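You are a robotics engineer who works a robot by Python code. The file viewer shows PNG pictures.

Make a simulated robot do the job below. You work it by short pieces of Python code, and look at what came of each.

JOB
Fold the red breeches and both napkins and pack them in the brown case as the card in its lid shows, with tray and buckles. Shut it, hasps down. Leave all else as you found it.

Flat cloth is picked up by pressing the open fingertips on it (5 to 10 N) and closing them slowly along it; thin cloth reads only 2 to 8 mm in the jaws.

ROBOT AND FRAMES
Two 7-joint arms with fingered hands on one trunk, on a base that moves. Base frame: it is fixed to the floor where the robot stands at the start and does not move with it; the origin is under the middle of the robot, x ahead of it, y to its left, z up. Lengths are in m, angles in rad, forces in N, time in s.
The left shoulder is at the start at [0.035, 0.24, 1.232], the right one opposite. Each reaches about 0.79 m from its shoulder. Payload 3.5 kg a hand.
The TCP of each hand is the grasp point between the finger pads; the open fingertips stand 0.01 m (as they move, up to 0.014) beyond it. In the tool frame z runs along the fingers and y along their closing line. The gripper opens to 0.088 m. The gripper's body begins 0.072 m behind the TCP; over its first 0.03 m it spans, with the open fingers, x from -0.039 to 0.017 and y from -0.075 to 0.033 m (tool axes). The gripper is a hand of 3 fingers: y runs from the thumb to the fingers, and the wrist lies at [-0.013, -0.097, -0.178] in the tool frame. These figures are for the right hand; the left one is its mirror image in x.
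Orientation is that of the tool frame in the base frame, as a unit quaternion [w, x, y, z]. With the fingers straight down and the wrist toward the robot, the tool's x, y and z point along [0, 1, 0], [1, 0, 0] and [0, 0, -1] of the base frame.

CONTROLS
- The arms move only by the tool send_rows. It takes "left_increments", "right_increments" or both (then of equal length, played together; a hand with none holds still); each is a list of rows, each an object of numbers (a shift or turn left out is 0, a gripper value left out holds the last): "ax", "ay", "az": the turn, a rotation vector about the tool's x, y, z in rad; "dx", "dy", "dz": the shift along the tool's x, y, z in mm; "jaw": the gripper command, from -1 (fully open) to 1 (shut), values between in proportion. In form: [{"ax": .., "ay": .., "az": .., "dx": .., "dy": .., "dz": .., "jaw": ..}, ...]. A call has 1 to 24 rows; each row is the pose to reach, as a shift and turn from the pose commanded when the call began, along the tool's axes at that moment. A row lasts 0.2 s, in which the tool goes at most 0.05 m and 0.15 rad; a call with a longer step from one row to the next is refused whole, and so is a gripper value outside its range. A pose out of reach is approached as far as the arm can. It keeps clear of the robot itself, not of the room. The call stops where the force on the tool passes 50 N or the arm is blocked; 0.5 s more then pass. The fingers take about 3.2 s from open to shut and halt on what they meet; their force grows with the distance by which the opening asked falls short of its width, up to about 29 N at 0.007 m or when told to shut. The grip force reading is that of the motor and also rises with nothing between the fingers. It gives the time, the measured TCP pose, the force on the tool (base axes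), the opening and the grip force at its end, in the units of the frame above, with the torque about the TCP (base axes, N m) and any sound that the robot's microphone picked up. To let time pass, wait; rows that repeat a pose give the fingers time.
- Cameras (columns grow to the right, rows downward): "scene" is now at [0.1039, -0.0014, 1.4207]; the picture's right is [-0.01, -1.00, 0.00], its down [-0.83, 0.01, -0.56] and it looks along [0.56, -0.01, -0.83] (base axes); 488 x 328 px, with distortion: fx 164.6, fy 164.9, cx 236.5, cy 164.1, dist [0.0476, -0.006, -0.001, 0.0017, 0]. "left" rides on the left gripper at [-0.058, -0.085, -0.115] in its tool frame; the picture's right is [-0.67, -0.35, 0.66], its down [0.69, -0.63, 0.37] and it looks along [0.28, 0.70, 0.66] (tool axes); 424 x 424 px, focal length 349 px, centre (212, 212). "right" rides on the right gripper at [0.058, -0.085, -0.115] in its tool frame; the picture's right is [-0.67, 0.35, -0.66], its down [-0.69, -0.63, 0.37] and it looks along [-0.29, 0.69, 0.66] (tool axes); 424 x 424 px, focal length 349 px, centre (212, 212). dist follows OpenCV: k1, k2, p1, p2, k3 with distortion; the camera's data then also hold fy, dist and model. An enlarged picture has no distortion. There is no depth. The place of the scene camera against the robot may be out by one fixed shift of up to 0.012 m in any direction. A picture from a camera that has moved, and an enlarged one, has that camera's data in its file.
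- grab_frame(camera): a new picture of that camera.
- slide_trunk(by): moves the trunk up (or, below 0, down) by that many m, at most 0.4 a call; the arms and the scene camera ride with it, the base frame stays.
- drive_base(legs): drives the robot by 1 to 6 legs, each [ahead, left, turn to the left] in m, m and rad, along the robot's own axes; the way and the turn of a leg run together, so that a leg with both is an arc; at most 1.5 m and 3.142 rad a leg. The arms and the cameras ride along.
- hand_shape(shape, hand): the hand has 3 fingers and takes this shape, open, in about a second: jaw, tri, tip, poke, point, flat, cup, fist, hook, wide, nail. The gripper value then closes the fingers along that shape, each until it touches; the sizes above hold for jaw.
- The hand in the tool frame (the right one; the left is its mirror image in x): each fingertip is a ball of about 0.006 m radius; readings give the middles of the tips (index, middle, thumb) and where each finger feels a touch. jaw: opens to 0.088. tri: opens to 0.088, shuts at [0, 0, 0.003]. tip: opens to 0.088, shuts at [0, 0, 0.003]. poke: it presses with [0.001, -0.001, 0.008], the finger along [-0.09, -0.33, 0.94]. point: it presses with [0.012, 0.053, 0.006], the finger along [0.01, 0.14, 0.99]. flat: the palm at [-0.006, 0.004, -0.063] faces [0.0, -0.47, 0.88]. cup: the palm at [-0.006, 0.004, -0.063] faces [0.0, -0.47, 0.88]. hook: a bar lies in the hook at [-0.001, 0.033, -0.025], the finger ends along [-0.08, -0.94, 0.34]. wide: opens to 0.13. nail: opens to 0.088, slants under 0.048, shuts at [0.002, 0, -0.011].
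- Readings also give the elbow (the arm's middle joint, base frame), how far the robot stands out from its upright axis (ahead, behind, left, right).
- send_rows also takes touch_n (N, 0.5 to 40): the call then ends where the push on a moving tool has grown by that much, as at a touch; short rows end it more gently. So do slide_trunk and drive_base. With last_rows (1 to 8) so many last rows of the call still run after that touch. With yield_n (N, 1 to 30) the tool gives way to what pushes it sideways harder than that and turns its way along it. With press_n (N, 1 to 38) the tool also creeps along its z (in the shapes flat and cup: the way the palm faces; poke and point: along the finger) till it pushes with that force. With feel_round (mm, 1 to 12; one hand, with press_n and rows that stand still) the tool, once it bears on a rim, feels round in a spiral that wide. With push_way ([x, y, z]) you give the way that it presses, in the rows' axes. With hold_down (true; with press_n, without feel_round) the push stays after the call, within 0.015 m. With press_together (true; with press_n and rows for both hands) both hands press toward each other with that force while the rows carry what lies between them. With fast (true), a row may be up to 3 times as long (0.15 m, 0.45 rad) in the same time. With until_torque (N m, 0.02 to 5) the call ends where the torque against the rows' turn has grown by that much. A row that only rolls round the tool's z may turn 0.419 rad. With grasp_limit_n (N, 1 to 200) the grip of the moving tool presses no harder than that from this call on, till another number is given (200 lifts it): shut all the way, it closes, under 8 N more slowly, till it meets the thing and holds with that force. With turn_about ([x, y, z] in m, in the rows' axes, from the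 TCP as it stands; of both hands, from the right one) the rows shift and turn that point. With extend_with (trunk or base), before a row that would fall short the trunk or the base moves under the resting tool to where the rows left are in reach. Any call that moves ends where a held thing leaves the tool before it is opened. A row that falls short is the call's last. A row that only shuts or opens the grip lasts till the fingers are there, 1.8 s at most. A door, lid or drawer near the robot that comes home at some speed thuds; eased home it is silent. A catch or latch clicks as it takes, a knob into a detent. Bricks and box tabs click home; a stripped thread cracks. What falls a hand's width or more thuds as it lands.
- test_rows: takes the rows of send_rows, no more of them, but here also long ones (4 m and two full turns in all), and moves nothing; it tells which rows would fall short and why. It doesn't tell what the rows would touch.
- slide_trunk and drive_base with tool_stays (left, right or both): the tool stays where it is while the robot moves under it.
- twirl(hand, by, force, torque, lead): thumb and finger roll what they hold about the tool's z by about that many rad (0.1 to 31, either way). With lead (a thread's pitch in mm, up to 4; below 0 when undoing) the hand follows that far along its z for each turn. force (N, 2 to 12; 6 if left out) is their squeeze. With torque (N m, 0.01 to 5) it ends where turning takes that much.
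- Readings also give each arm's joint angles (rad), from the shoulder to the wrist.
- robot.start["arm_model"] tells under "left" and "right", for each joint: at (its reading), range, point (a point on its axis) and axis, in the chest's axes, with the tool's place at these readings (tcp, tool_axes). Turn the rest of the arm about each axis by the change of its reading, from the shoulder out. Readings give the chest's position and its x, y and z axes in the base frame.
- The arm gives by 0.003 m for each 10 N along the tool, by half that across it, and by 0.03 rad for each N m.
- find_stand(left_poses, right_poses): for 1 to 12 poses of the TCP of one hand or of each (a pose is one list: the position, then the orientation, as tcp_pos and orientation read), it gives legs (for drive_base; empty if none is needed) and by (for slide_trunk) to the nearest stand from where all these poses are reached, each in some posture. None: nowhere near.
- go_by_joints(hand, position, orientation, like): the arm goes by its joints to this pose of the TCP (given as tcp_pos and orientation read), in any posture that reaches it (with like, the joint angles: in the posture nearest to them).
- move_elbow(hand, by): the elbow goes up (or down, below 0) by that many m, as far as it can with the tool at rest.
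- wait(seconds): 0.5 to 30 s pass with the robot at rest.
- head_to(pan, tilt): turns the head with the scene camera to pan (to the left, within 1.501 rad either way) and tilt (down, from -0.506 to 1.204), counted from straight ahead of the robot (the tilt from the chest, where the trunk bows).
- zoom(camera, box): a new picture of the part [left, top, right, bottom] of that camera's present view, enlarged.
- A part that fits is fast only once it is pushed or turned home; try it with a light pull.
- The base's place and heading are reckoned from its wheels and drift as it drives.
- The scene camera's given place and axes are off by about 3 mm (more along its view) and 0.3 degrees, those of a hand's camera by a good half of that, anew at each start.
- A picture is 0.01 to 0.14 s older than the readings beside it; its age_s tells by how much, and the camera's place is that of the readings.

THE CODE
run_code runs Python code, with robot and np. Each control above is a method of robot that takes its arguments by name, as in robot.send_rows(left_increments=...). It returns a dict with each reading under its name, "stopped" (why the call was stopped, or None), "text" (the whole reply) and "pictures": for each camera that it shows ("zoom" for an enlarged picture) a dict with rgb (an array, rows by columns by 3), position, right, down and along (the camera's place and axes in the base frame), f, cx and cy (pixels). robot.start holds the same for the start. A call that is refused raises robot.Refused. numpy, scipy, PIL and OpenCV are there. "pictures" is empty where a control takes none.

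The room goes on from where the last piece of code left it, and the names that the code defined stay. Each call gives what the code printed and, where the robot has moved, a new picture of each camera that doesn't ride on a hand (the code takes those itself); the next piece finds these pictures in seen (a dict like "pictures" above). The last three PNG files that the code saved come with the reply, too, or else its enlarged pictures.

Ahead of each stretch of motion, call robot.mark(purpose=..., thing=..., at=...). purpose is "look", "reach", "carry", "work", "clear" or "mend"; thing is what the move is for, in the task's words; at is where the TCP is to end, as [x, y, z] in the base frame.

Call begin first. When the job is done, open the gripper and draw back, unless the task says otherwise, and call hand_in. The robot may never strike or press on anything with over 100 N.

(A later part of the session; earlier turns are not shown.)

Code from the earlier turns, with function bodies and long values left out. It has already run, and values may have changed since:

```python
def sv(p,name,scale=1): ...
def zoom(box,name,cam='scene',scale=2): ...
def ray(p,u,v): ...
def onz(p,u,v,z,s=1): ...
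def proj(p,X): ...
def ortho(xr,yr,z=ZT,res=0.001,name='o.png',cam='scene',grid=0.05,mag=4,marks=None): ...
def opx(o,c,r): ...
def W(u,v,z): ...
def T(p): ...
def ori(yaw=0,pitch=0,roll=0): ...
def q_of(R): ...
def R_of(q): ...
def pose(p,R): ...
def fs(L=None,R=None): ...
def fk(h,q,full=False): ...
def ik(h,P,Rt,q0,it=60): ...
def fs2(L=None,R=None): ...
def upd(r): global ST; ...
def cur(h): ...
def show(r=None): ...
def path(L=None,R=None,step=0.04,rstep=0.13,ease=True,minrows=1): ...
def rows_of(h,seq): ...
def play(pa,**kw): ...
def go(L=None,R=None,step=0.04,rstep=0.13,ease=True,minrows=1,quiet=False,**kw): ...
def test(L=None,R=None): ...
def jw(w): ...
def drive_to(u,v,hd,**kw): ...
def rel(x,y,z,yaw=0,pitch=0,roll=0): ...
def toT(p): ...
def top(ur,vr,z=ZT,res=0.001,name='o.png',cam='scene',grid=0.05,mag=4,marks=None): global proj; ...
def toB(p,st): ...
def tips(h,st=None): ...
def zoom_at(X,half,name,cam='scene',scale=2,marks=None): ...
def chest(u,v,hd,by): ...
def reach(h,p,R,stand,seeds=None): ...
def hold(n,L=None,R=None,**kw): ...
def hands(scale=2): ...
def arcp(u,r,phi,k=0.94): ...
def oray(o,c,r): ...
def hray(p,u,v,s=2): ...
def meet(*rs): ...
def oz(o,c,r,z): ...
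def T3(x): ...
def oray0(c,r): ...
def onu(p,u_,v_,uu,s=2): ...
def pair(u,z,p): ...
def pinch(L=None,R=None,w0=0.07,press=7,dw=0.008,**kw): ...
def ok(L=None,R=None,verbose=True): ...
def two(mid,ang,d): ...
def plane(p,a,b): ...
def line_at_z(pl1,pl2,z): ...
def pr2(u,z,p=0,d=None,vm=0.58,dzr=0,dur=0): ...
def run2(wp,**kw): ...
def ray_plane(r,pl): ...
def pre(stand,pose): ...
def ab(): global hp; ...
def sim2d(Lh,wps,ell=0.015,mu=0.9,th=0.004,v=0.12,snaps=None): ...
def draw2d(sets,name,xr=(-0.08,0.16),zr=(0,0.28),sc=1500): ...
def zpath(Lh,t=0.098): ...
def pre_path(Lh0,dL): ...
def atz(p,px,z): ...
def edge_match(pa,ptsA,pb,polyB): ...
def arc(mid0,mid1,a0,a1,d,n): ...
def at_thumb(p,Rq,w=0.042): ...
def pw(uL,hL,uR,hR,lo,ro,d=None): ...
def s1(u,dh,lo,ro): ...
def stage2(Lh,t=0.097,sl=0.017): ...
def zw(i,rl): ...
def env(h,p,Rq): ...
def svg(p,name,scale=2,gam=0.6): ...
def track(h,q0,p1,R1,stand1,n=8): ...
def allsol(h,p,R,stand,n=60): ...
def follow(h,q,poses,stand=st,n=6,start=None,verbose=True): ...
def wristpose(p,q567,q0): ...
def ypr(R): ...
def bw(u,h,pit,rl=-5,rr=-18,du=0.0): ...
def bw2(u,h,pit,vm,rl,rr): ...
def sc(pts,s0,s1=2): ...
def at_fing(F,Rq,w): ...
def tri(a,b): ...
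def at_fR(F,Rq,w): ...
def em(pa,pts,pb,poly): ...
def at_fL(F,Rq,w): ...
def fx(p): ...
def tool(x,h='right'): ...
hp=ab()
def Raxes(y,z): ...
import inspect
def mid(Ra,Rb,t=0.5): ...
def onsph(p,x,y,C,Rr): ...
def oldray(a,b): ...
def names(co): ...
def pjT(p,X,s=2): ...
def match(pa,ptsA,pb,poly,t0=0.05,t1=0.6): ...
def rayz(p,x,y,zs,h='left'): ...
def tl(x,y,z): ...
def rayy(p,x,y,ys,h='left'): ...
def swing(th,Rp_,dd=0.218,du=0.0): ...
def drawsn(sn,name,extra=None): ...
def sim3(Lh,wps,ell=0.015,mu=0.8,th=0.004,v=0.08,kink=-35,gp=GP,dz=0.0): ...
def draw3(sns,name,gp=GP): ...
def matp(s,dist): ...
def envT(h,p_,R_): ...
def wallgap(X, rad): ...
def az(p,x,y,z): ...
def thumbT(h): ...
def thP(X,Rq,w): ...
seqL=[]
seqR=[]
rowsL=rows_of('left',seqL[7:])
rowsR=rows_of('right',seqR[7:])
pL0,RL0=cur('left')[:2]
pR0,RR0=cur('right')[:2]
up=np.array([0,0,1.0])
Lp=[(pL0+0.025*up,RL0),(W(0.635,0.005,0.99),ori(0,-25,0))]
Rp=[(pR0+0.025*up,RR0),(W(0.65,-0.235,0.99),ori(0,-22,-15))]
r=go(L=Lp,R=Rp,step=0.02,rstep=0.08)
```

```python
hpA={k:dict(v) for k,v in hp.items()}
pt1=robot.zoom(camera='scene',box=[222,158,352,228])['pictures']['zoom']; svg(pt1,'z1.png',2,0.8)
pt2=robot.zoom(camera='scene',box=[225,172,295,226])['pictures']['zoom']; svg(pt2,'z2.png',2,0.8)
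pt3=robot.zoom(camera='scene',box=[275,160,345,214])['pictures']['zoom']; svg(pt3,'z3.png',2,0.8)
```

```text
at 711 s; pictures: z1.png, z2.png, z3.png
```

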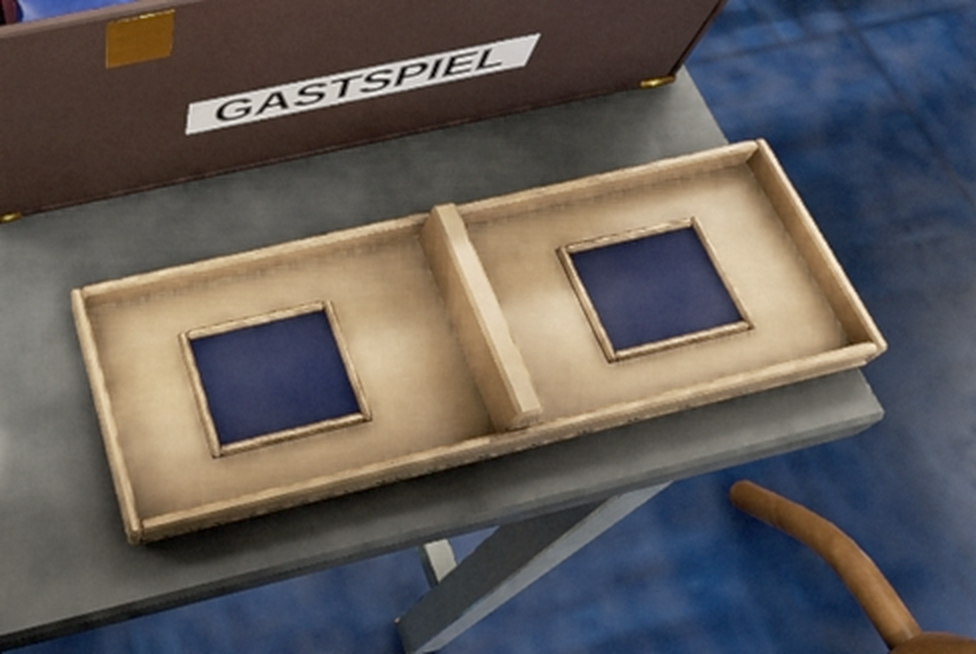

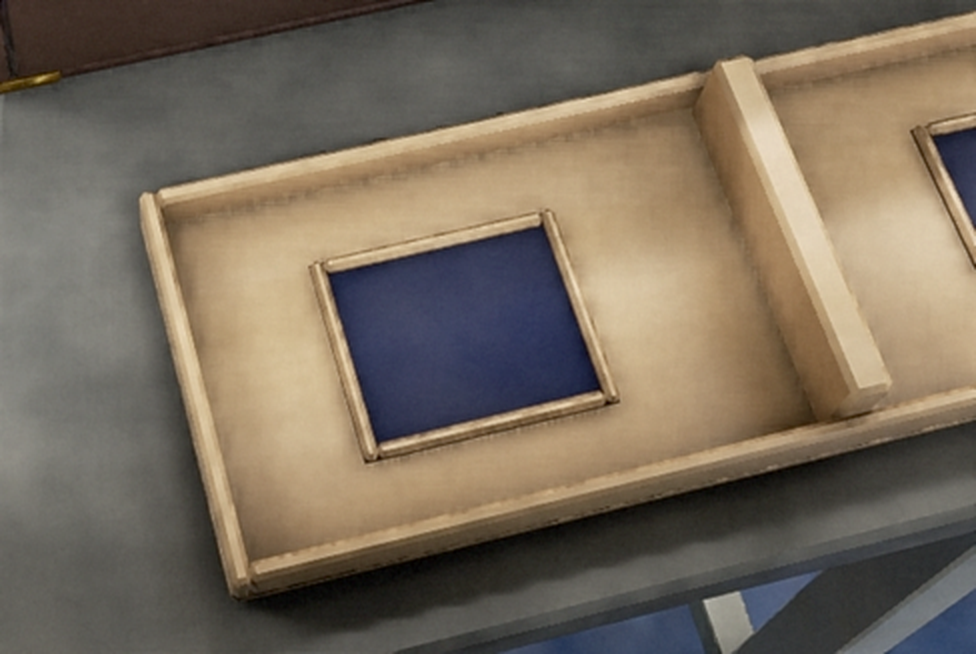

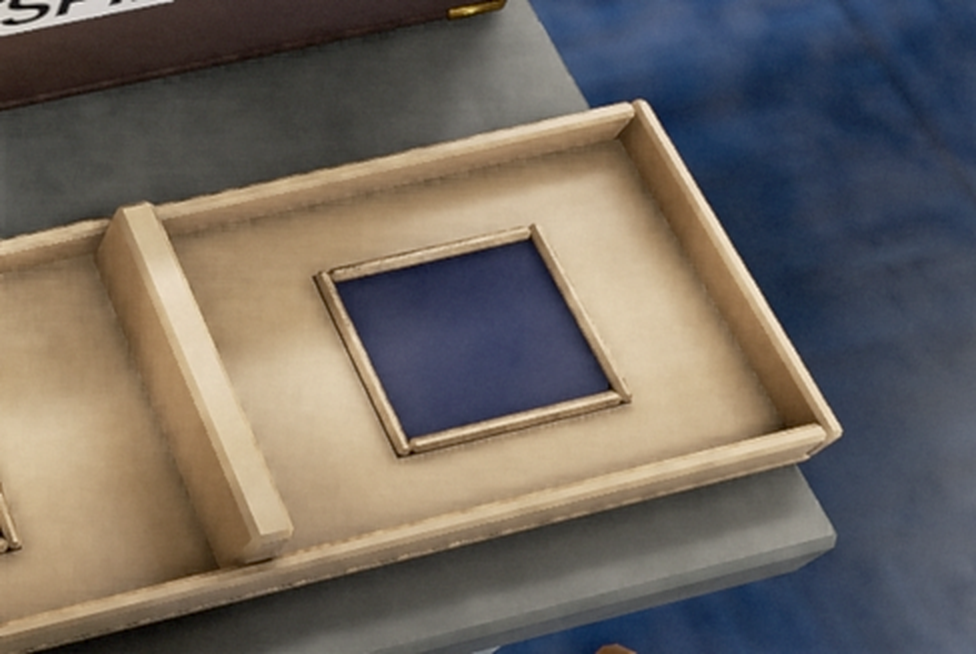

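```python
f1,f2,f3=fx(pt1),fx(pt2),fx(pt3)
def vert(p,base_xy,top_xy,z0):
    B=az(p,*base_xy,z0).astype(float); o,d=hray(p,*base_xy); B=o+d*((z0-o[2])/d[2])
    m=meet(hray(p,*top_xy),(B,np.array([0,0,1.0]))); return np.round(B,4),np.round(m[0],4),m[1]
print('inner far right corner',vert(f3,(622,140),(634,112),0.804))
print('outer near right corner',vert(f3,(806,458),(840,434),0.799))
print('divider far left',vert(f3,(97,265),(116,209),0.804))
print('divider near left',vert(f3,(214,560),(256,537),0.804))
print('divider far left',vert(f2,(694,112),(717,63),0.804))
for z in (0.822,0.828):
    print(z,'corners',[az(f2,140,194,z),az(f2,232,594,z),az(f3,643,99,z),az(f3,842,433,z)])
for z in (0.838,0.845,0.85):
    print(z,'divider top',[az(f2,717,63,z),az(f2,750,57,z),az(f2,858,392,z),az(f2,891,385,z)])
for z in (0.808,):
    print('pocket L inner',[az(f2,*xy,z) for xy in [(329,273),(541,224),(600,390),(379,445)]])
    print('pocket R inner',[az(f3,*xy,z) for xy in [(335,283),(529,239),(613,390),(410,438)]])
```

```text
inner far right corner (array([ 0.4669, -0.3168,  0.804 ]), array([ 0.4681, -0.3161,  0.8182]), [0.0014, 0.0014])
outer near right corner (array([ 0.3596, -0.3229,  0.799 ]), array([ 0.3597, -0.3229,  0.8179]), [0.0, 0.0])
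divider far left (array([ 0.4594, -0.1385,  0.804 ]), array([ 0.4601, -0.1377,  0.8388]), [0.0011, 0.0011])
divider near left (array([ 0.3655, -0.14  ,  0.804 ]), array([ 0.3637, -0.1411,  0.8332]), [0.0021, 0.0021])
divider far left (array([ 0.4616, -0.1389,  0.804 ]), array([ 0.4617, -0.1388,  0.8362]), [0.0001, 0.0001])
0.822 corners [array([0.462, 0.033, 0.822]), array([0.347, 0.032, 0.822]), array([ 0.471, -0.318,  0.822]), array([ 0.359, -0.321,  0.822])]
0.828 corners [array([0.459, 0.034, 0.828]), array([0.346, 0.032, 0.828]), array([ 0.469, -0.313,  0.828]), array([ 0.357, -0.316,  0.828])]
0.838 divider top [array([ 0.461, -0.138,  0.838]), array([ 0.461, -0.148,  0.838]), array([ 0.36 , -0.141,  0.838]), array([ 0.36 , -0.15 ,  0.838])]
0.845 divider top [array([ 0.458, -0.135,  0.845]), array([ 0.458, -0.145,  0.845]), array([ 0.358, -0.138,  0.845]), array([ 0.358, -0.148,  0.845])]
0.85 divider top [array([ 0.456, -0.133,  0.85 ]), array([ 0.456, -0.143,  0.85 ]), array([ 0.357, -0.136,  0.85 ]), array([ 0.357, -0.145,  0.85 ])]
pocket L inner [array([ 0.433, -0.016,  0.808]), array([ 0.434, -0.081,  0.808]), array([ 0.383, -0.082,  0.808]), array([ 0.381, -0.018,  0.808])]
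pocket R inner [array([ 0.437, -0.205,  0.808]), array([ 0.439, -0.27 ,  0.808]), array([ 0.388, -0.272,  0.808]), array([ 0.387, -0.207,  0.808])]
at 711 s; pictures: none, as the robot has not moved
```

```python
cl=robot.zoom(camera='left',box=[0,70,190,260])['pictures']['zoom']; svg(cl,'z1.png',2,0.5)
cr=robot.zoom(camera='right',box=[200,60,380,240])['pictures']['zoom']; svg(cr,'z2.png',2,0.5)
cs=robot.zoom(camera='scene',box=[195,68,335,162])['pictures']['zoom']; svg(cs,'z3.png',2,0.55)
```

```text
at 711 s; pictures: z1.png, z2.png, z3.png
```

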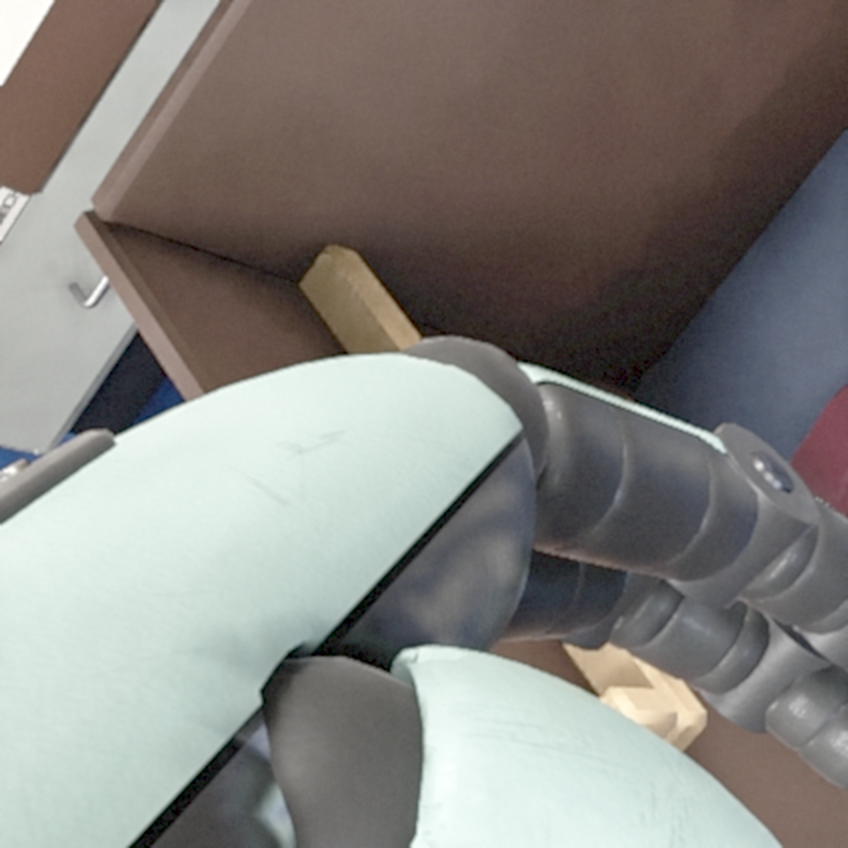

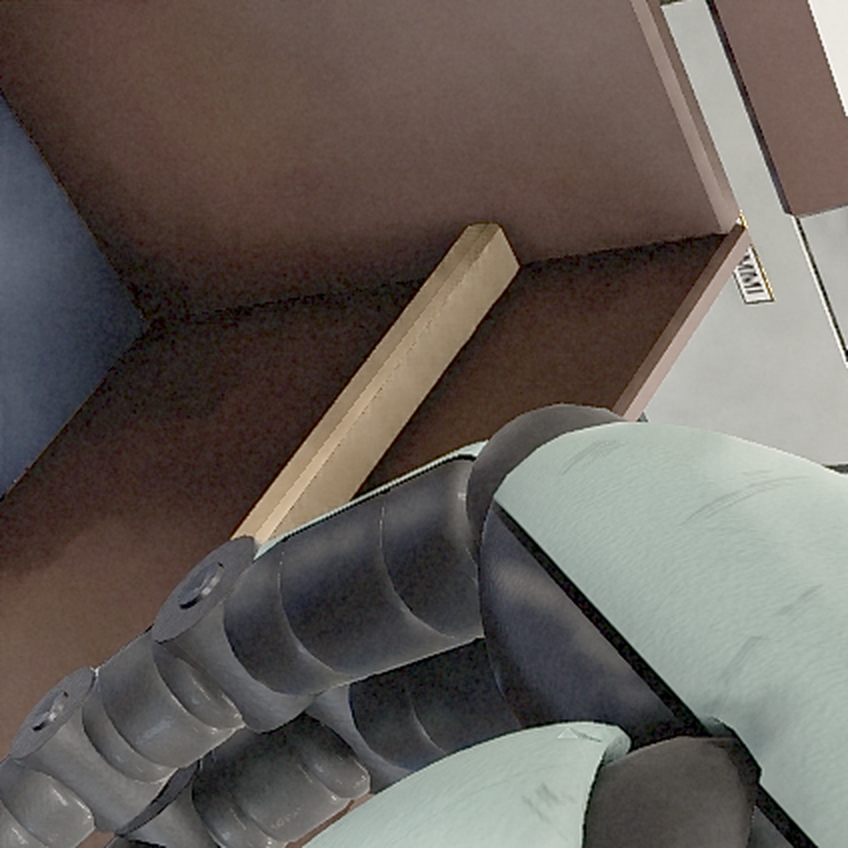

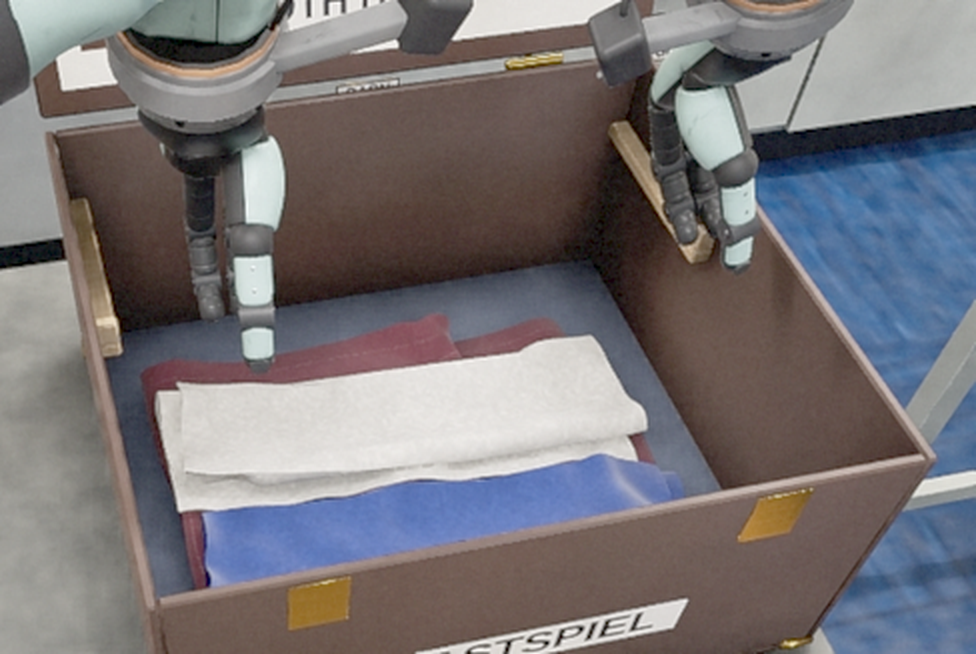

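```python
fs_=fx(cs)
print('BR floor',az(cr,148,320,0.803),'BL floor',az(cl,636,398,0.803))
print('BR top',vert(cr,(148,320),(728,232),0.803)); print('BR ledge',vert(cr,(148,320),(520,265),0.803))
print('BL top',vert(cl,(636,398),(103,220),0.803)); print('BL ledge',vert(cl,(636,398),(299,285),0.803))
print('tri BR floor',meet(hray(cr,148,320),hray(fs_,593,261)))
print('tri BL top',meet(hray(cl,103,220),hray(fs_,57,135)))
print('tri BL ledge inner back',meet(hray(cl,335,246),hray(fs_,84,199)))
print('tri BR ledge inner back',meet(hray(cr,490,224),hray(fs_,612,123)))
print('tri left ledge front',meet(hray(cl,706,715),hray(fs_,121,347)))
# floor edges
print('right wall foot',[az(hpA['right'],*xy,0.803) for xy in [(456,258),(300,450),(155,622)]])
print('back wall foot R',[az(hpA['right'],*xy,0.803) for xy in [(456,258),(380,130),(303,0)]])
print('back wall foot L',[az(hpA['left'],*xy,0.803) for xy in [(285,315),(400,165),(535,0)]])
print('left wall foot',[az(hpA['left'],*xy,0.803) for xy in [(410,470),(550,640),(712,838)]])
print('front wall foot',[az(hpA['left'],*xy,0.803) for xy in [(712,838),(846,745)]])
```

```text
BR floor [ 0.861 -0.291  0.803] BL floor [0.847 0.076 0.803]
BR top (array([ 0.8608, -0.2913,  0.803 ]), array([ 0.8606, -0.2916,  0.9546]), [0.0003, 0.0003])
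BR ledge (array([ 0.8608, -0.2913,  0.803 ]), array([ 0.8606, -0.2916,  0.9113]), [0.0004, 0.0004])
BL top (array([0.8473, 0.0758, 0.803 ]), array([0.8475, 0.0755, 0.9556]), [0.0003, 0.0003])
BL ledge (array([0.8473, 0.0758, 0.803 ]), array([0.8474, 0.0756, 0.9128]), [0.0003, 0.0003])
tri BR floor (array([ 0.8597, -0.2913,  0.804 ]), [0.0006, 0.0006])
tri BL top (array([0.8386, 0.0703, 0.9627]), [0.0004, 0.0004])
tri BL ledge inner back (array([0.8409, 0.0611, 0.9183]), [0.0007, 0.0007])
tri BR ledge inner back (array([ 0.8315, -0.2641,  0.9328]), [0.0011, 0.0011])
tri left ledge front (array([0.7126, 0.056 , 0.9183]), [0.0007, 0.0007])
right wall foot [array([ 0.856, -0.289,  0.803]), array([ 0.709, -0.294,  0.803]), array([ 0.607, -0.295,  0.803])]
back wall foot R [array([ 0.856, -0.289,  0.803]), array([ 0.858, -0.207,  0.803]), array([ 0.859, -0.14 ,  0.803])]
back wall foot L [array([0.849, 0.075, 0.803]), array([ 0.855, -0.034,  0.803]), array([ 0.856, -0.139,  0.803])]
left wall foot [array([0.725, 0.073, 0.803]), array([0.615, 0.07 , 0.803]), array([0.513, 0.068, 0.803])]
front wall foot [array([0.513, 0.068, 0.803]), array([ 0.514, -0.   ,  0.803])]
at 711 s; pictures: none, as the robot has not moved
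```

```python
fl=robot.zoom(camera='scene',box=[130,160,430,328])['pictures']['zoom']; svg(fl,'z1.png',2,0.7)
b1=robot.zoom(camera='scene',box=[130,128,190,178])['pictures']['zoom']; svg(b1,'z2.png',2,0.8)
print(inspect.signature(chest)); 
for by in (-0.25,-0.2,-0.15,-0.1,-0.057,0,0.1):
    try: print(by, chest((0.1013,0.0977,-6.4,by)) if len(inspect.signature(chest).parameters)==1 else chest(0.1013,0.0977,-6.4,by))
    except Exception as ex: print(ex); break
```

```text
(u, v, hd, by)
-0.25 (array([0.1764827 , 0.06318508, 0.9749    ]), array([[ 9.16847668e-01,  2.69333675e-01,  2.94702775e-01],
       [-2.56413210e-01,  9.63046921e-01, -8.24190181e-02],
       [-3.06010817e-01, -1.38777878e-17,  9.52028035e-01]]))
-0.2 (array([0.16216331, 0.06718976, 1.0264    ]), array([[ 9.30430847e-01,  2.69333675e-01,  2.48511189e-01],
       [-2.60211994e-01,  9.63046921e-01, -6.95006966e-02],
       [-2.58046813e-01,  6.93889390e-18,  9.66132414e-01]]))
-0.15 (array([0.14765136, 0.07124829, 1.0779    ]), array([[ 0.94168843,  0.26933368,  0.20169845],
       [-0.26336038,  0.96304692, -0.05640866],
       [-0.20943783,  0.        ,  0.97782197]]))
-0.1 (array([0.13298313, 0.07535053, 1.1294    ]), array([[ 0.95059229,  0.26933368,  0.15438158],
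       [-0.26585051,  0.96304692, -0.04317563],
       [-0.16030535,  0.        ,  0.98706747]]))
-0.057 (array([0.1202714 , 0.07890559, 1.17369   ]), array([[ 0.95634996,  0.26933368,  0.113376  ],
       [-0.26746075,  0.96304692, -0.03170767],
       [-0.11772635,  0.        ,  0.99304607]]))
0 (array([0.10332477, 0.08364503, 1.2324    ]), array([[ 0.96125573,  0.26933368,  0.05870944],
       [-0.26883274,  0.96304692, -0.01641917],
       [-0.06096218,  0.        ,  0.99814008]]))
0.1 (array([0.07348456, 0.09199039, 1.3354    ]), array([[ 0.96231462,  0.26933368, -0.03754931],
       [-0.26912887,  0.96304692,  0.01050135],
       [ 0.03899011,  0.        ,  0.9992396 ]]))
at 711 s; pictures: z1.png, z2.png
```

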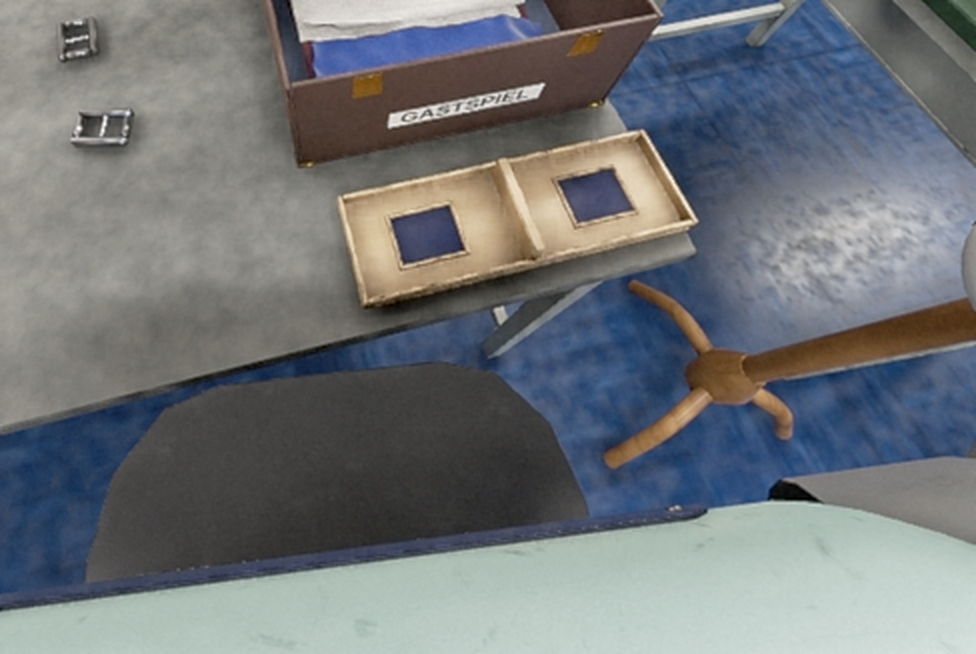

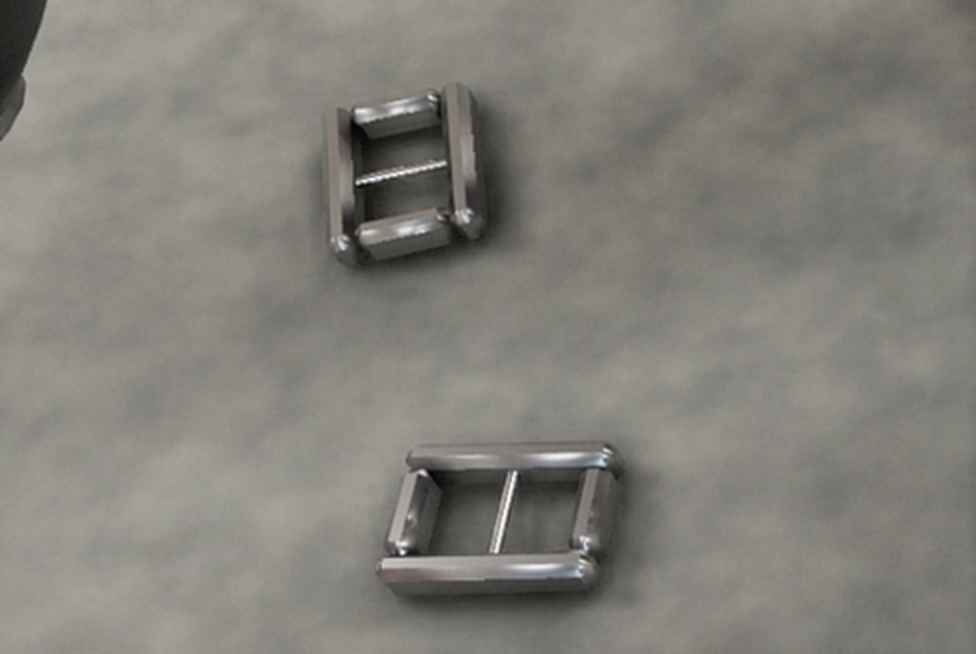

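```python
ff=fx(fl); fb=fx(b1)
print('dummy feet',az(ff,610,462,0.01),az(ff,632,284,0.01),az(ff,785,435,0.01),'table foot',az(ff,488,355,0.0))
print('base outline z=.3',[az(ff,*xy,0.3)[:2] for xy in [(88,575),(110,480),(165,408),(270,378),(440,363),(500,378),(555,440),(590,515)]])
zt=0.812
B1=[az(fb,*xy,zt) for xy in [(376,562),(592,556),(617,443),(409,446)]]
B2=[az(fb,*xy,zt) for xy in [(330,250),(475,222),(468,82),(323,110)]]
for B in (B1,B2):
    B=np.array(B); print(B, 'centre',np.round(B.mean(0),4),[round(float(np.linalg.norm(B[i]-B[(i+1)%4])),4) for i in range(4)],[round(float(np.degrees(np.arctan2(*(B[(i+1)%4]-B[i])[[1,0]]))),1) for i in range(4)])
print(vert(fb,(397,596),(380,574),0.799), vert(fb,(372,259),(358,236),0.799))
```

```text
dummy feet [ 0.119 -0.458  0.01 ] [ 0.447 -0.673  0.01 ] [ 0.087 -0.843  0.01 ] table foot [ 0.368 -0.282  0.   ]
base outline z=.3 [array([0.173, 0.474]), array([0.287, 0.445]), array([0.372, 0.356]), array([0.381, 0.178]), array([ 0.343, -0.117]), array([ 0.298, -0.212]), array([ 0.19 , -0.269]), array([ 0.085, -0.282])]
[[0.596 0.312 0.812]
 [0.585 0.251 0.812]
 [0.623 0.244 0.812]
 [0.635 0.305 0.812]] centre [0.6098 0.278  0.812 ] [0.062, 0.0386, 0.0622, 0.0396] [-100.2, -10.4, 78.9, 169.8]
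[[0.715 0.332 0.812]
 [0.718 0.288 0.812]
 [0.779 0.292 0.812]
 [0.776 0.338 0.812]] centre [0.747  0.3125 0.812 ] [0.0441, 0.0611, 0.0461, 0.0613] [-86.1, 3.8, 93.7, -174.4]
(array([0.5914, 0.3112, 0.799 ]), array([0.5915, 0.311 , 0.8116]), [0.0002, 0.0002]) (array([0.7203, 0.325 , 0.799 ]), array([0.7204, 0.3248, 0.8105]), [0.0002, 0.0002])
at 711 s; pictures: none, as the robot has not moved
```

```python
def oriv(yaw,tilt):
    # closing line at 'yaw', fingers tilted ahead about the closing line (left hand, yaw near -90)
    return ori(yaw,0,tilt)
Rt=oriv(-88.5,20); print(np.round([T(Rt.apply(a)) for a in np.eye(3)],2))
r_test=reach('left',W(0.79,-0.109,0.934),Rt,(0.11,0.0,-20,-0.057)); print(r_test)
```

```text
[[ 0.94  0.02  0.34]
 [ 0.03 -1.   -0.  ]
 [ 0.34  0.01 -0.94]]
(0.7, np.float64(0.551), 0.9, 0.152, array([0.53, 0.18, 1.06]), array([ 1.14,  0.5 , -0.54,  1.03,  1.46, -1.28, -0.52]))
at 711 s; pictures: none, as the robot has not moved
```

```python
def poseset(tt,tb):
    return dict(Tpick=(W(0.411,-0.1445,0.821),oriv(-88.5,tt)),Thigh=(W(0.411,-0.13,1.0),oriv(-88.5,tt)),Tover=(W(0.785,-0.109,1.0),oriv(-88.5,tt)),Tset=(W(0.792,-0.109,0.934),oriv(-88.5,tt)),
      B1=(W(0.61,0.278,0.811),oriv(-100.5,tb)),B2=(W(0.747,0.3125,0.811),oriv(4.5,tb)),P1=(W(0.79,-0.014,0.93),oriv(-88.5,tb)),P2=(W(0.794,-0.204,0.93),oriv(-88.5,tb)),P2h=(W(0.78,-0.2,0.985),oriv(-88.5,tb)),
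      lid=(W(0.92,-0.105,1.32),ori(-20,55,0)))
for stand in [(0.1013,0.0977,-6.4,-0.057),(0.11,0.0,-15,-0.057),(0.11,0.0,-25,-0.057),(0.11,0.0,-35,-0.057),(0.11,0.0,-25,-0.11)]:
    print(stand)
    for k,(p_,R_) in poseset(15,10).items():
        o=reach('left',p_,R_,stand)
        print('  ',k,o[0],o[1],o[3],o[4],np.round(o[5],2))
```

```text
(0.1013, 0.0977, -6.4, -0.057)
   Tpick 0.7 0.462 0.083 [0.42 0.24 1.01] [ 1.12  0.04 -1.36  1.56  0.87 -1.22  0.63]
   Thigh 0.7 0.415 0.107 [0.47 0.23 1.13] [ 1.52  0.18 -1.16  1.84  1.34 -1.51  0.87]
Traceback (most recent call last):
  File "code343", line 9, in <module>
    print('  ',k,o[0],o[1],o[3],o[4],np.round(o[5],2))
                 ~^^^
TypeError: 'NoneType' object is not subscriptable
at 711 s; pictures: none, as the robot has not moved
```

```python
for stand in [(0.1013,0.0977,-6.4,-0.057),(0.11,0.0,-15,-0.057),(0.11,0.0,-25,-0.057),(0.11,0.0,-35,-0.057),(0.11,0.0,-25,-0.11)]:
    print(stand)
    for k,(p_,R_) in poseset(15,10).items():
        o=reach('left',p_,R_,stand)
        print('  ',k,*( (o[0],o[1],o[3],o[4],np.round(o[5],2)) if o else ['--']))
```

```text
(0.1013, 0.0977, -6.4, -0.057)
   Tpick 0.7 0.462 0.083 [0.42 0.24 1.01] [ 1.12  0.04 -1.36  1.56  0.87 -1.22  0.63]
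   Thigh 0.7 0.415 0.107 [0.47 0.23 1.13] [ 1.52  0.18 -1.16  1.84  1.34 -1.51  0.87]
   Tover --
   Tset --
   B1 0.7 0.472 0.136 [0.33 0.42 0.93] [ 0.5   0.42  0.03  1.5   1.75 -2.05 -0.79]
   B2 0.7 0.51 0.182 [0.43 0.46 1.04] [ 0.96  0.77 -0.94  1.29  0.88 -1.33  1.32]
   P1 --
   P2 --
   P2h --
   lid --
(0.11, 0.0, -15, -0.057)
   Tpick 0.7 0.355 0.075 [0.33 0.22 0.89] [ 0.43  0.19 -0.91  2.05  0.74 -1.64  0.29]
   Thigh 0.5 0.296 0.098 [0.45 0.16 0.98] [ 0.92  0.21 -0.75  2.32  1.5  -2.33  1.01]
   Tover 0.7 0.577 0.137 [0.52 0.15 1.12] [ 1.37  0.38 -0.5   0.8   1.59 -1.46 -0.51]
   Tset --
   B1 0.7 0.458 0.159 [0.33 0.35 0.92] [ 0.28  0.52  0.43  1.56  1.97 -2.32 -0.8 ]
   B2 0.7 0.473 0.223 [0.41 0.42 1.05] [ 0.56  1.1  -0.62  1.49  0.91 -1.22  1.19]
   P1 0.7 0.569 0.153 [0.51 0.21 1.07] [ 1.17  0.5  -0.42  0.86  1.69 -1.52 -0.64]
   P2 --
   P2h --
   lid --
(0.11, 0.0, -25, -0.057)
   Tpick 0.64 0.323 0.052 [0.32 0.21 0.87] [ 0.23  0.19 -0.75  2.17  0.66 -1.71  0.25]
   Thigh 0.36 0.259 0.088 [0.44 0.12 0.94] [ 0.75  0.19 -0.61  2.45  1.68 -2.73  1.27]
   Tover 0.7 0.535 0.168 [0.55 0.18 1.08] [ 1.15  0.63 -0.41  1.16  1.6  -1.56 -0.31]
   Tset 0.7 0.545 0.164 [0.54 0.18 1.06] [ 1.08  0.59 -0.46  1.07  1.54 -1.39 -0.46]
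   B1 0.7 0.437 0.167 [0.33 0.35 0.92] [ 0.06  0.53  0.64  1.66  2.05 -2.34 -0.79]
   B2 0.7 0.445 0.245 [0.42 0.43 1.07] [ 0.2   1.27 -0.38  1.62  0.91 -1.16  1.28]
   P1 0.7 0.529 0.176 [0.53 0.23 1.04] [ 0.92  0.68 -0.22  1.17  1.67 -1.63 -0.47]
   P2 --
   P2h --
   lid 0.7 0.554 0.17 [0.57 0.17 1.21] [ 1.57  0.79 -0.71  1.06  0.52 -0.87  1.08]
(0.11, 0.0, -35, -0.057)
   Tpick 0.52 0.291 0.052 [0.34 0.21 0.87] [ 0.11  0.27 -0.67  2.29  0.61 -1.72  0.31]
   Thigh --
   Tover 0.7 0.495 0.185 [0.57 0.17 1.05] [ 0.9   0.75 -0.13  1.4   1.58 -1.73 -0.18]
   Tset 0.7 0.505 0.182 [0.56 0.18 1.03] [ 0.83  0.73 -0.19  1.33  1.5  -1.53 -0.33]
   B1 0.7 0.425 0.207 [0.33 0.42 1.  ] [-0.41  0.83  0.55  1.71  2.13 -1.68 -1.11]
   B2 0.7 0.424 0.253 [0.44 0.43 1.11] [-0.26  1.39 -0.09  1.7   0.88 -1.03  1.39]
   P1 0.7 0.493 0.19 [0.54 0.22 1.01] [ 0.66  0.76  0.08  1.39  1.67 -1.78 -0.36]
   P2 0.7 0.561 0.167 [0.57 0.1  1.08] [ 1.13  0.62 -0.49  0.93  1.57 -1.35 -0.38]
   P2h 0.7 0.544 0.173 [0.58 0.11 1.09] [ 1.14  0.67 -0.44  1.09  1.6  -1.51 -0.2 ]
   lid 0.7 0.515 0.202 [0.6  0.18 1.2 ] [ 1.39  1.07 -0.58  1.32  0.58 -1.02  1.14]
(0.11, 0.0, -25, -0.11)
   Tpick 0.49 0.285 0.053 [0.34 0.17 0.82] [ 0.33  0.13 -0.72  2.33  0.81 -2.03  0.42]
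   Thigh --
   Tover 0.7 0.523 0.171 [0.57 0.17 1.04] [ 1.23  0.65 -0.31  1.26  1.65 -1.76 -0.15]
   Tset 0.7 0.525 0.17 [0.56 0.18 1.01] [ 1.14  0.63 -0.35  1.23  1.57 -1.59 -0.28]
   B1 0.7 0.407 0.182 [0.34 0.37 0.88] [ 0.06  0.62  0.69  1.8   2.27 -2.45 -0.55]
   B2 0.7 0.412 0.253 [0.42 0.45 1.06] [ 0.12  1.43 -0.23  1.77  1.05 -1.23  1.33]
   P1 0.7 0.51 0.187 [0.55 0.24 1.  ] [ 0.99  0.77 -0.19  1.31  1.77 -1.77 -0.29]
   P2 0.7 0.584 0.141 [0.56 0.08 1.06] [ 1.42  0.43 -0.52  0.73  1.59 -1.43 -0.41]
   P2h 0.7 0.571 0.146 [0.57 0.09 1.08] [ 1.44  0.48 -0.48  0.89  1.62 -1.59 -0.23]
   lid 0.7 0.559 0.164 [0.58 0.16 1.19] [ 1.73  0.83 -0.7   1.04  0.65 -0.95  1.01]
at 711 s; pictures: none, as the robot has not moved
```

```python
for by in (-0.057,-0.09):
  for tt in (20,30,38):
    print(by,tt)
    Rr_=ori(91.5,0,-tt)
    for k,p_ in dict(Tpick=(0.411,-0.1445,0.821),Thigh=(0.43,-0.13,0.99),Tmid=(0.6,-0.11,1.0),Tover=(0.785,-0.109,0.99),Tset=(0.792,-0.109,0.934)).items():
        o=reach('right',W(*p_),Rr_,(0.1013,0.0977,-6.4,by))
        print('  ',k,*( (o[0],o[1],o[3],o[4],np.round(o[5],2)) if o else ['--']))
```

```text
-0.057 20
   Tpick 0.62 0.315 0.147 [ 0.1  -0.28  0.9 ] [-0.01  0.46 -0.01  2.19  1.69 -1.87 -0.82]
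   Thigh 0.43 0.273 0.204 [ 0.2  -0.4   1.03] [ 0.41  1.01 -0.1   2.38  2.04 -1.67 -0.31]
   Tmid 0.7 0.434 0.205 [ 0.33 -0.37  1.23] [ 1.59  1.22 -1.52  1.75  2.37 -0.83 -1.01]
   Tover --
   Tset --
-0.057 30
   Tpick 0.57 0.3 0.152 [ 0.06 -0.28  0.91] [-0.12  0.49 -0.02  2.24  1.56 -1.61 -1.07]
   Thigh 0.34 0.246 0.19 [ 0.18 -0.36  0.97] [ 0.29  0.8   0.06  2.47  1.94 -1.82 -0.37]
   Tmid 0.7 0.406 0.209 [ 0.31 -0.38  1.24] [ 1.63  1.28 -1.61  1.88  2.18 -0.57 -1.07]
   Tover --
   Tset --
-0.057 38
   Tpick 0.55 0.294 0.16 [ 0.04 -0.29  0.92] [-0.2   0.54 -0.05  2.26  1.49 -1.35 -1.27]
   Thigh --
   Tmid 0.7 0.385 0.209 [ 0.3  -0.39  1.25] [ 1.69  1.32 -1.74  1.97  1.97 -0.34 -1.07]
   Tover 0.7 0.569 0.161 [ 0.41 -0.26  1.11] [ 1.28  0.6  -0.7   0.87  1.97 -1.19 -1.35]
   Tset 0.7 0.581 0.152 [ 0.41 -0.24  1.09] [ 1.25  0.51 -0.7   0.71  1.98 -1.12 -1.54]
-0.09 20
   Tpick 0.52 0.288 0.16 [ 0.11 -0.3   0.87] [ 0.03  0.53  0.02  2.3   1.77 -1.91 -0.68]
   Thigh 0.39 0.264 0.192 [ 0.23 -0.39  0.99] [ 0.5   0.96  0.02  2.42  2.19 -1.86 -0.13]
   Tmid 0.7 0.426 0.206 [ 0.33 -0.38  1.21] [ 1.67  1.27 -1.48  1.8   2.39 -0.9  -0.93]
   Tover --
   Tset --
-0.09 30
   Tpick 0.46 0.272 0.169 [ 0.07 -0.31  0.89] [-0.09  0.59  0.    2.36  1.62 -1.61 -0.94]
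   Thigh --
   Tmid 0.7 0.396 0.211 [ 0.31 -0.39  1.22] [ 1.69  1.34 -1.54  1.94  2.19 -0.66 -0.98]
   Tover 0.7 0.579 0.157 [ 0.43 -0.25  1.1 ] [ 1.41  0.58 -0.63  0.78  2.01 -1.45 -1.17]
   Tset --
-0.09 38
   Tpick 0.43 0.264 0.165 [ 0.04 -0.3   0.89] [-0.18  0.57  0.01  2.38  1.53 -1.44 -1.15]
   Thigh --
   Tmid 0.7 0.375 0.212 [ 0.3  -0.4   1.23] [ 1.73  1.39 -1.64  2.03  1.98 -0.45 -0.97]
   Tover 0.7 0.558 0.168 [ 0.41 -0.28  1.09] [ 1.33  0.67 -0.68  0.99  1.96 -1.24 -1.23]
   Tset 0.7 0.567 0.162 [ 0.41 -0.26  1.06] [ 1.28  0.61 -0.71  0.89  1.96 -1.15 -1.38]
at 711 s; pictures: none, as the robot has not moved
```

```python
s0=robot.start
print({k:s0[k] for k in s0 if k in('right_tcp_pos','right_orientation','right_elbow','right_joint angles','left_tcp_pos','chest position')})
sA=(0.1013,0.0977,-6.4,-0.057); sB=(0.11,0.0,-33,-0.057)
def rideT(X,s1,s2):
    a=np.radians(s2[2]-s1[2]); d=np.array(X[:2])-s1[:2]
    return np.round(np.r_[np.array(s2[:2])+np.array([[np.cos(a),-np.sin(a)],[np.sin(a),np.cos(a)]])@d,X[2]],3)
qR=np.array([1.6,1.0,-1.44,1.4,1.85,-1.65,1.13])
for park in [((0.30,-0.20,0.98),(0,55,0)),((0.27,-0.20,0.90),(0,45,0)),((0.22,-0.22,0.80),(0,20,0))]:
    P=[(W(0.58,-0.26,1.04),ori(0,0,-8)),(W(0.44,-0.27,1.04),ori(0,30,0)),(W(*park[0]),ori(*park[1]))]
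    q=follow('right',qR,P,stand=sA)
    o=reach('right',*P[-1],sA,[q]); print('  tcp after',rideT(park[0],sA,sB),'elbow after',rideT(o[4],sA,sB) if o else None, ok(R=P))
dz_=robot.zoom(camera='scene',box=[330,150,488,328])['pictures']['zoom']; svg(dz_,'z1.png',2,0.7)
```

```text
{'left_tcp_pos': [0.4438, 0.2745, 1.0039], 'right_tcp_pos': [0.4169, -0.4819, 0.9691], 'right_orientation': [-0.001, 0.709, 0.705, -0.001], 'right_joint angles': [0.56, 0.154, 1.0, 1.906, 1.103, -2.405, 0.143], 'right_elbow': [0.197, -0.294, 0.982], 'chest position': [-0.0098, -0.0004, 1.2324]}
[ 0.58 -0.26  1.04] [ 1.49  1.5  -1.3   2.02  1.52 -1.28  1.22] err 0.0000 elb [ 0.25 -0.42  1.25]
[ 0.44 -0.27  1.04] [-0.04  2.38 -0.47  2.48 -0.47 -0.78  2.97] err 0.0793 elb [ 0.15 -0.37  1.37]
[ 0.3  -0.2   0.98] [-1.12  0.67 -0.03  2.48 -2.37 -0.64  2.97] err 0.0635 elb [-0.17 -0.26  1.1 ]
  NOT OK: right hand would fall short: row 7, 8, 9, 10, 11, 12, 13 (row 7: joint 4 at its end (1 is at the shoulder); short by 0.009 m and 0.035 rad; the last pose is in reach with the trunk moved by 0.05 m; with extend_with the robot looks for a place from which the rows are in reach)
  tcp after [ 0.154 -0.355  0.98 ] elbow after None False
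[ 0.58 -0.26  1.04] [ 1.49  1.5  -1.3   2.02  1.52 -1.28  1.22] err 0.0000 elb [ 0.25 -0.42  1.25]
[ 0.44 -0.27  1.04] [-0.04  2.38 -0.47  2.48 -0.47 -0.78  2.97] err 0.0793 elb [ 0.15 -0.37  1.37]
[ 0.27 -0.2   0.9 ] [-1.12  0.66 -0.13  2.48 -2.21 -0.42  2.77] err 0.0053 elb [-0.17 -0.25  1.1 ]
  NOT OK: right hand would fall short: row 8, 9, 10, 11, 12, 13, 14, 15, 16 (row 8: joint 4 at its end (1 is at the shoulder); short by 0.019 m and 0.07 rad; another posture of the arm reaches the last pose; with extend_with the robot looks for a place from which the rows are in reach)
  tcp after [ 0.128 -0.342  0.9  ] elbow after None False
[ 0.58 -0.26  1.04] [ 1.49  1.5  -1.3   2.02  1.52 -1.28  1.22] err 0.0000 elb [ 0.25 -0.42  1.25]
[ 0.44 -0.27  1.04] [-0.04  2.38 -0.47  2.48 -0.47 -0.78  2.97] err 0.0793 elb [ 0.15 -0.37  1.37]
[ 0.22 -0.22  0.8 ] [-1.11  0.72 -0.12  2.4  -0.89 -0.2   1.43] err 0.0001 elb [-0.16 -0.27  1.1 ]
  NOT OK: right hand would fall short: row 9, 10, 11, 12, 13, 14, 15, 16, 17, 18, 19 (row 9: joint 4 at its end (1 is at the shoulder); short by 0.025 m and 0.105 rad; another posture of the arm reaches the last pose; with extend_with the robot looks for a place from which the rows are in reach)
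  tcp after [ 0.074 -0.337  0.8  ] elbow after [-0.288 -0.212  1.1  ] False
at 711 s; pictures: scene, z1.png
```

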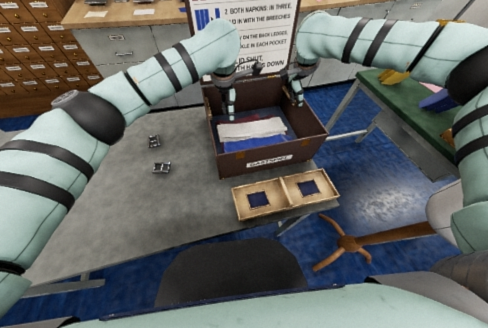

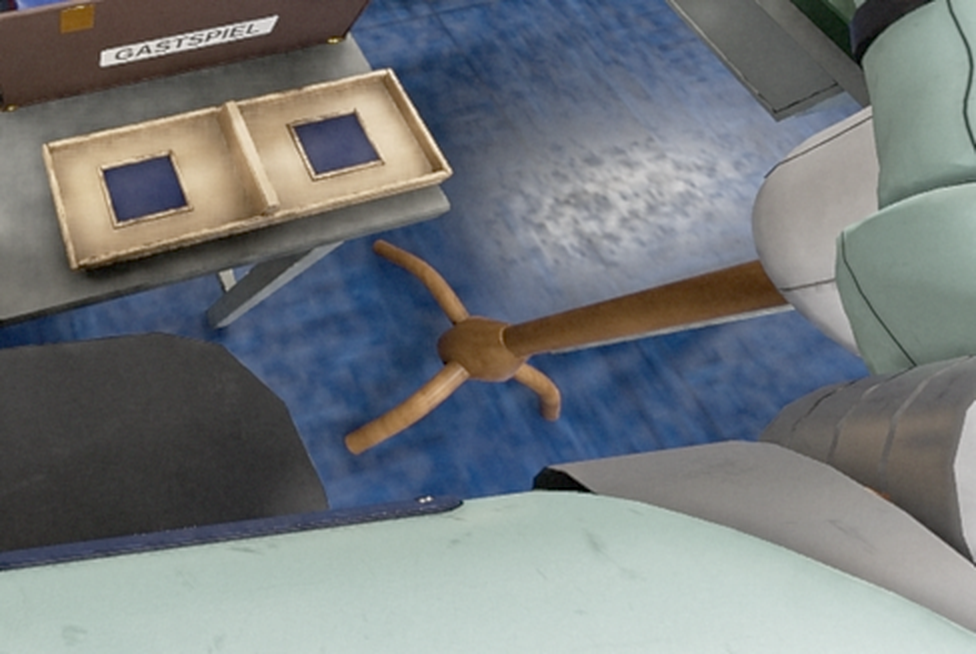

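```python
def posesetR(tt):
    Rr_=ori(91.5,0,-tt)
    return dict(Tpick=(W(0.411,-0.1445,0.821),Rr_),Thigh=(W(0.44,-0.135,0.99),Rr_),Tover=(W(0.785,-0.109,0.99),Rr_),Tset=(W(0.792,-0.109,0.934),Rr_),
      B1s=(W(0.61,0.278,0.811),ori(-10.5,0,0)),P2s=(W(0.794,-0.204,0.93),ori(1.5,0,0)),
      B2l=(W(0.747,0.3125,0.811),ori(4.5,0,0)),P1l=(W(0.79,-0.014,0.93),ori(91.5,0,0)),
      lid=(W(0.92,-0.105,1.32),ori(10,55,0)))
for stand in [(0.11,0.17,15,-0.057),(0.11,0.22,15,-0.057),(0.11,0.20,25,-0.057),(0.11,0.22,25,-0.057),(0.11,0.17,30,-0.057)]:
    print(stand)
    for k,(p_,R_) in posesetR(10).items():
        o=reach('right',p_,R_,stand)
        print('  ',k,*( (o[0],o[1],o[3],o[4],np.round(o[5],2)) if o else ['--']))
```

```text
(0.11, 0.17, 15, -0.057)
   Tpick 0.64 0.313 0.235 [ 0.33 -0.31  1.27] [-0.69  2.02 -0.35  2.18  0.38  0.37 -0.02]
   Thigh 0.48 0.275 0.222 [ 0.19 -0.32  1.03] [-0.4   0.94  0.83  2.34  2.51 -2.   -0.38]
   Tover 0.7 0.571 0.2 [ 0.49 -0.17  1.1 ] [ 1.02  0.89  0.04  0.8   2.04 -2.16 -0.8 ]
   Tset 0.7 0.581 0.198 [ 0.49 -0.17  1.09] [ 1.01  0.87 -0.09  0.66  2.   -1.96 -1.02]
   B1s 0.7 0.478 0.123 [ 0.48 -0.    1.01] [ 1.05  0.33 -1.15  1.49  1.   -2.02  2.37]
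   P2s 0.7 0.511 0.229 [ 0.41 -0.26  1.08] [ 0.61  1.17 -0.24  1.26  1.37 -1.26  0.6 ]
   B2l 0.7 0.579 0.104 [0.48 0.07 1.05] [ 1.24  0.15 -0.99  0.72  0.78 -1.25  1.47]
   P1l --
   lid 0.7 0.542 0.21 [ 0.49 -0.19  1.18] [ 1.24  1.09 -0.19  1.1   1.03 -0.75  0.33]
(0.11, 0.22, 15, -0.057)
   Tpick 0.7 0.346 0.15 [ 0.12 -0.17  0.94] [-0.4   0.45  0.72  2.06  2.2  -2.24 -0.85]
   Thigh 0.58 0.31 0.222 [ 0.16 -0.28  1.05] [-0.51  0.96  0.92  2.2   2.59 -2.03 -0.55]
   Tover --
   Tset --
   B1s 0.7 0.445 0.14 [ 0.47 -0.    1.  ] [ 0.95  0.46 -1.1   1.66  0.99 -2.05  2.35]
   P2s 0.7 0.529 0.23 [ 0.41 -0.22  1.08] [ 0.59  1.16 -0.14  1.13  1.43 -1.25  0.41]
   B2l 0.7 0.551 0.124 [0.49 0.06 1.03] [ 1.11  0.31 -0.93  1.    0.78 -1.36  1.49]
   P1l --
   lid 0.7 0.554 0.212 [ 0.49 -0.15  1.18] [ 1.22  1.1  -0.07  1.    1.2  -0.76  0.08]
(0.11, 0.2, 25, -0.057)
   Tpick 0.68 0.331 0.115 [ 0.13 -0.16  0.94] [-0.54  0.27  0.9   2.13  2.23 -2.28 -0.88]
   Thigh 0.49 0.29 0.189 [ 0.17 -0.26  1.03] [-0.65  0.72  1.15  2.29  2.68 -2.18 -0.45]
   Tover 0.7 0.554 0.222 [ 0.5  -0.15  1.08] [ 0.7   1.05  0.36  0.93  2.15 -2.32 -0.7 ]
   Tset 0.7 0.564 0.205 [ 0.51 -0.12  1.05] [ 0.76  0.87  0.63  0.83  1.82 -2.39 -0.84]
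   B1s 0.7 0.42 0.161 [ 0.51 -0.    1.  ] [ 0.9   0.61 -1.08  1.78  1.08 -2.15  2.53]
   P2s 0.7 0.498 0.246 [ 0.41 -0.24  1.08] [ 0.15  1.26  0.2   1.31  1.45 -1.24  0.5 ]
   B2l 0.7 0.522 0.148 [0.52 0.04 1.02] [ 0.98  0.5  -0.86  1.22  0.8  -1.5   1.64]
   P1l 0.7 0.564 0.197 [ 0.52 -0.08  1.05] [ 0.84  0.82  0.34  0.84  1.93 -2.34 -0.6 ]
   lid 0.7 0.522 0.231 [ 0.51 -0.16  1.15] [ 0.9   1.24  0.24  1.21  1.14 -0.89  0.22]
(0.11, 0.22, 25, -0.057)
   Tpick 0.7 0.346 0.239 [ 0.39 -0.22  1.28] [-0.17  2.06 -1.28  2.08  0.57  0.76 -0.53]
   Thigh 0.46 0.306 0.189 [ 0.17 -0.24  1.04] [-0.68  0.73  1.17  2.23  2.7  -2.19 -0.51]
   Tover 0.7 0.562 0.224 [ 0.5  -0.14  1.09] [ 0.72  1.08  0.37  0.85  2.15 -2.35 -0.75]
   Tset 0.7 0.572 0.208 [ 0.51 -0.1   1.06] [ 0.79  0.9   0.68  0.74  1.76 -2.41 -0.9 ]
   B1s 0.7 0.407 0.167 [ 0.51 -0.    1.  ] [ 0.85  0.67 -1.05  1.84  1.07 -2.15  2.52]
   P2s 0.7 0.507 0.246 [ 0.41 -0.22  1.08] [ 0.14  1.25  0.24  1.25  1.47 -1.25  0.42]
   B2l 0.7 0.511 0.154 [0.52 0.04 1.01] [ 0.94  0.55 -0.83  1.29  0.8  -1.51  1.62]
   P1l 0.7 0.569 0.199 [ 0.53 -0.07  1.06] [ 0.85  0.83  0.39  0.79  1.91 -2.38 -0.62]
   lid 0.7 0.528 0.231 [ 0.51 -0.14  1.15] [ 0.91  1.24  0.3   1.16  1.19 -0.9   0.12]
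(0.11, 0.17, 30, -0.057)
   Tpick 0.61 0.312 0.109 [ 0.11 -0.2   0.98] [-0.74  0.28  0.81  2.21  2.11 -1.95 -1.04]
   Thigh 0.43 0.267 0.17 [ 0.18 -0.27  1.02] [-0.69  0.61  1.22  2.39  2.68 -2.2  -0.38]
   Tover 0.7 0.533 0.228 [ 0.5  -0.18  1.06] [ 0.52  1.08  0.47  1.09  2.2  -2.29 -0.61]
   Tset 0.7 0.543 0.244 [ 0.49 -0.22  1.11] [ 0.42  1.32 -0.1   1.01  2.42 -1.68 -1.06]
   B1s 0.7 0.422 0.114 [0.44 0.01 0.92] [ 0.58  0.34 -0.61  1.76  0.74 -2.3   2.21]
   P2s 0.7 0.476 0.251 [ 0.41 -0.27  1.1 ] [-0.1   1.31  0.31  1.43  1.46 -1.18  0.62]
   B2l 0.7 0.519 0.154 [0.53 0.03 1.02] [ 0.97  0.55 -0.85  1.24  0.82 -1.53  1.71]
   P1l 0.7 0.545 0.199 [ 0.53 -0.1   1.03] [ 0.71  0.83  0.42  1.02  1.99 -2.37 -0.47]
   lid 0.7 0.502 0.225 [ 0.54 -0.15  1.12] [ 0.86  1.12  0.53  1.33  1.01 -1.11  0.21]
at 711 s; pictures: none, as the robot has not moved
```

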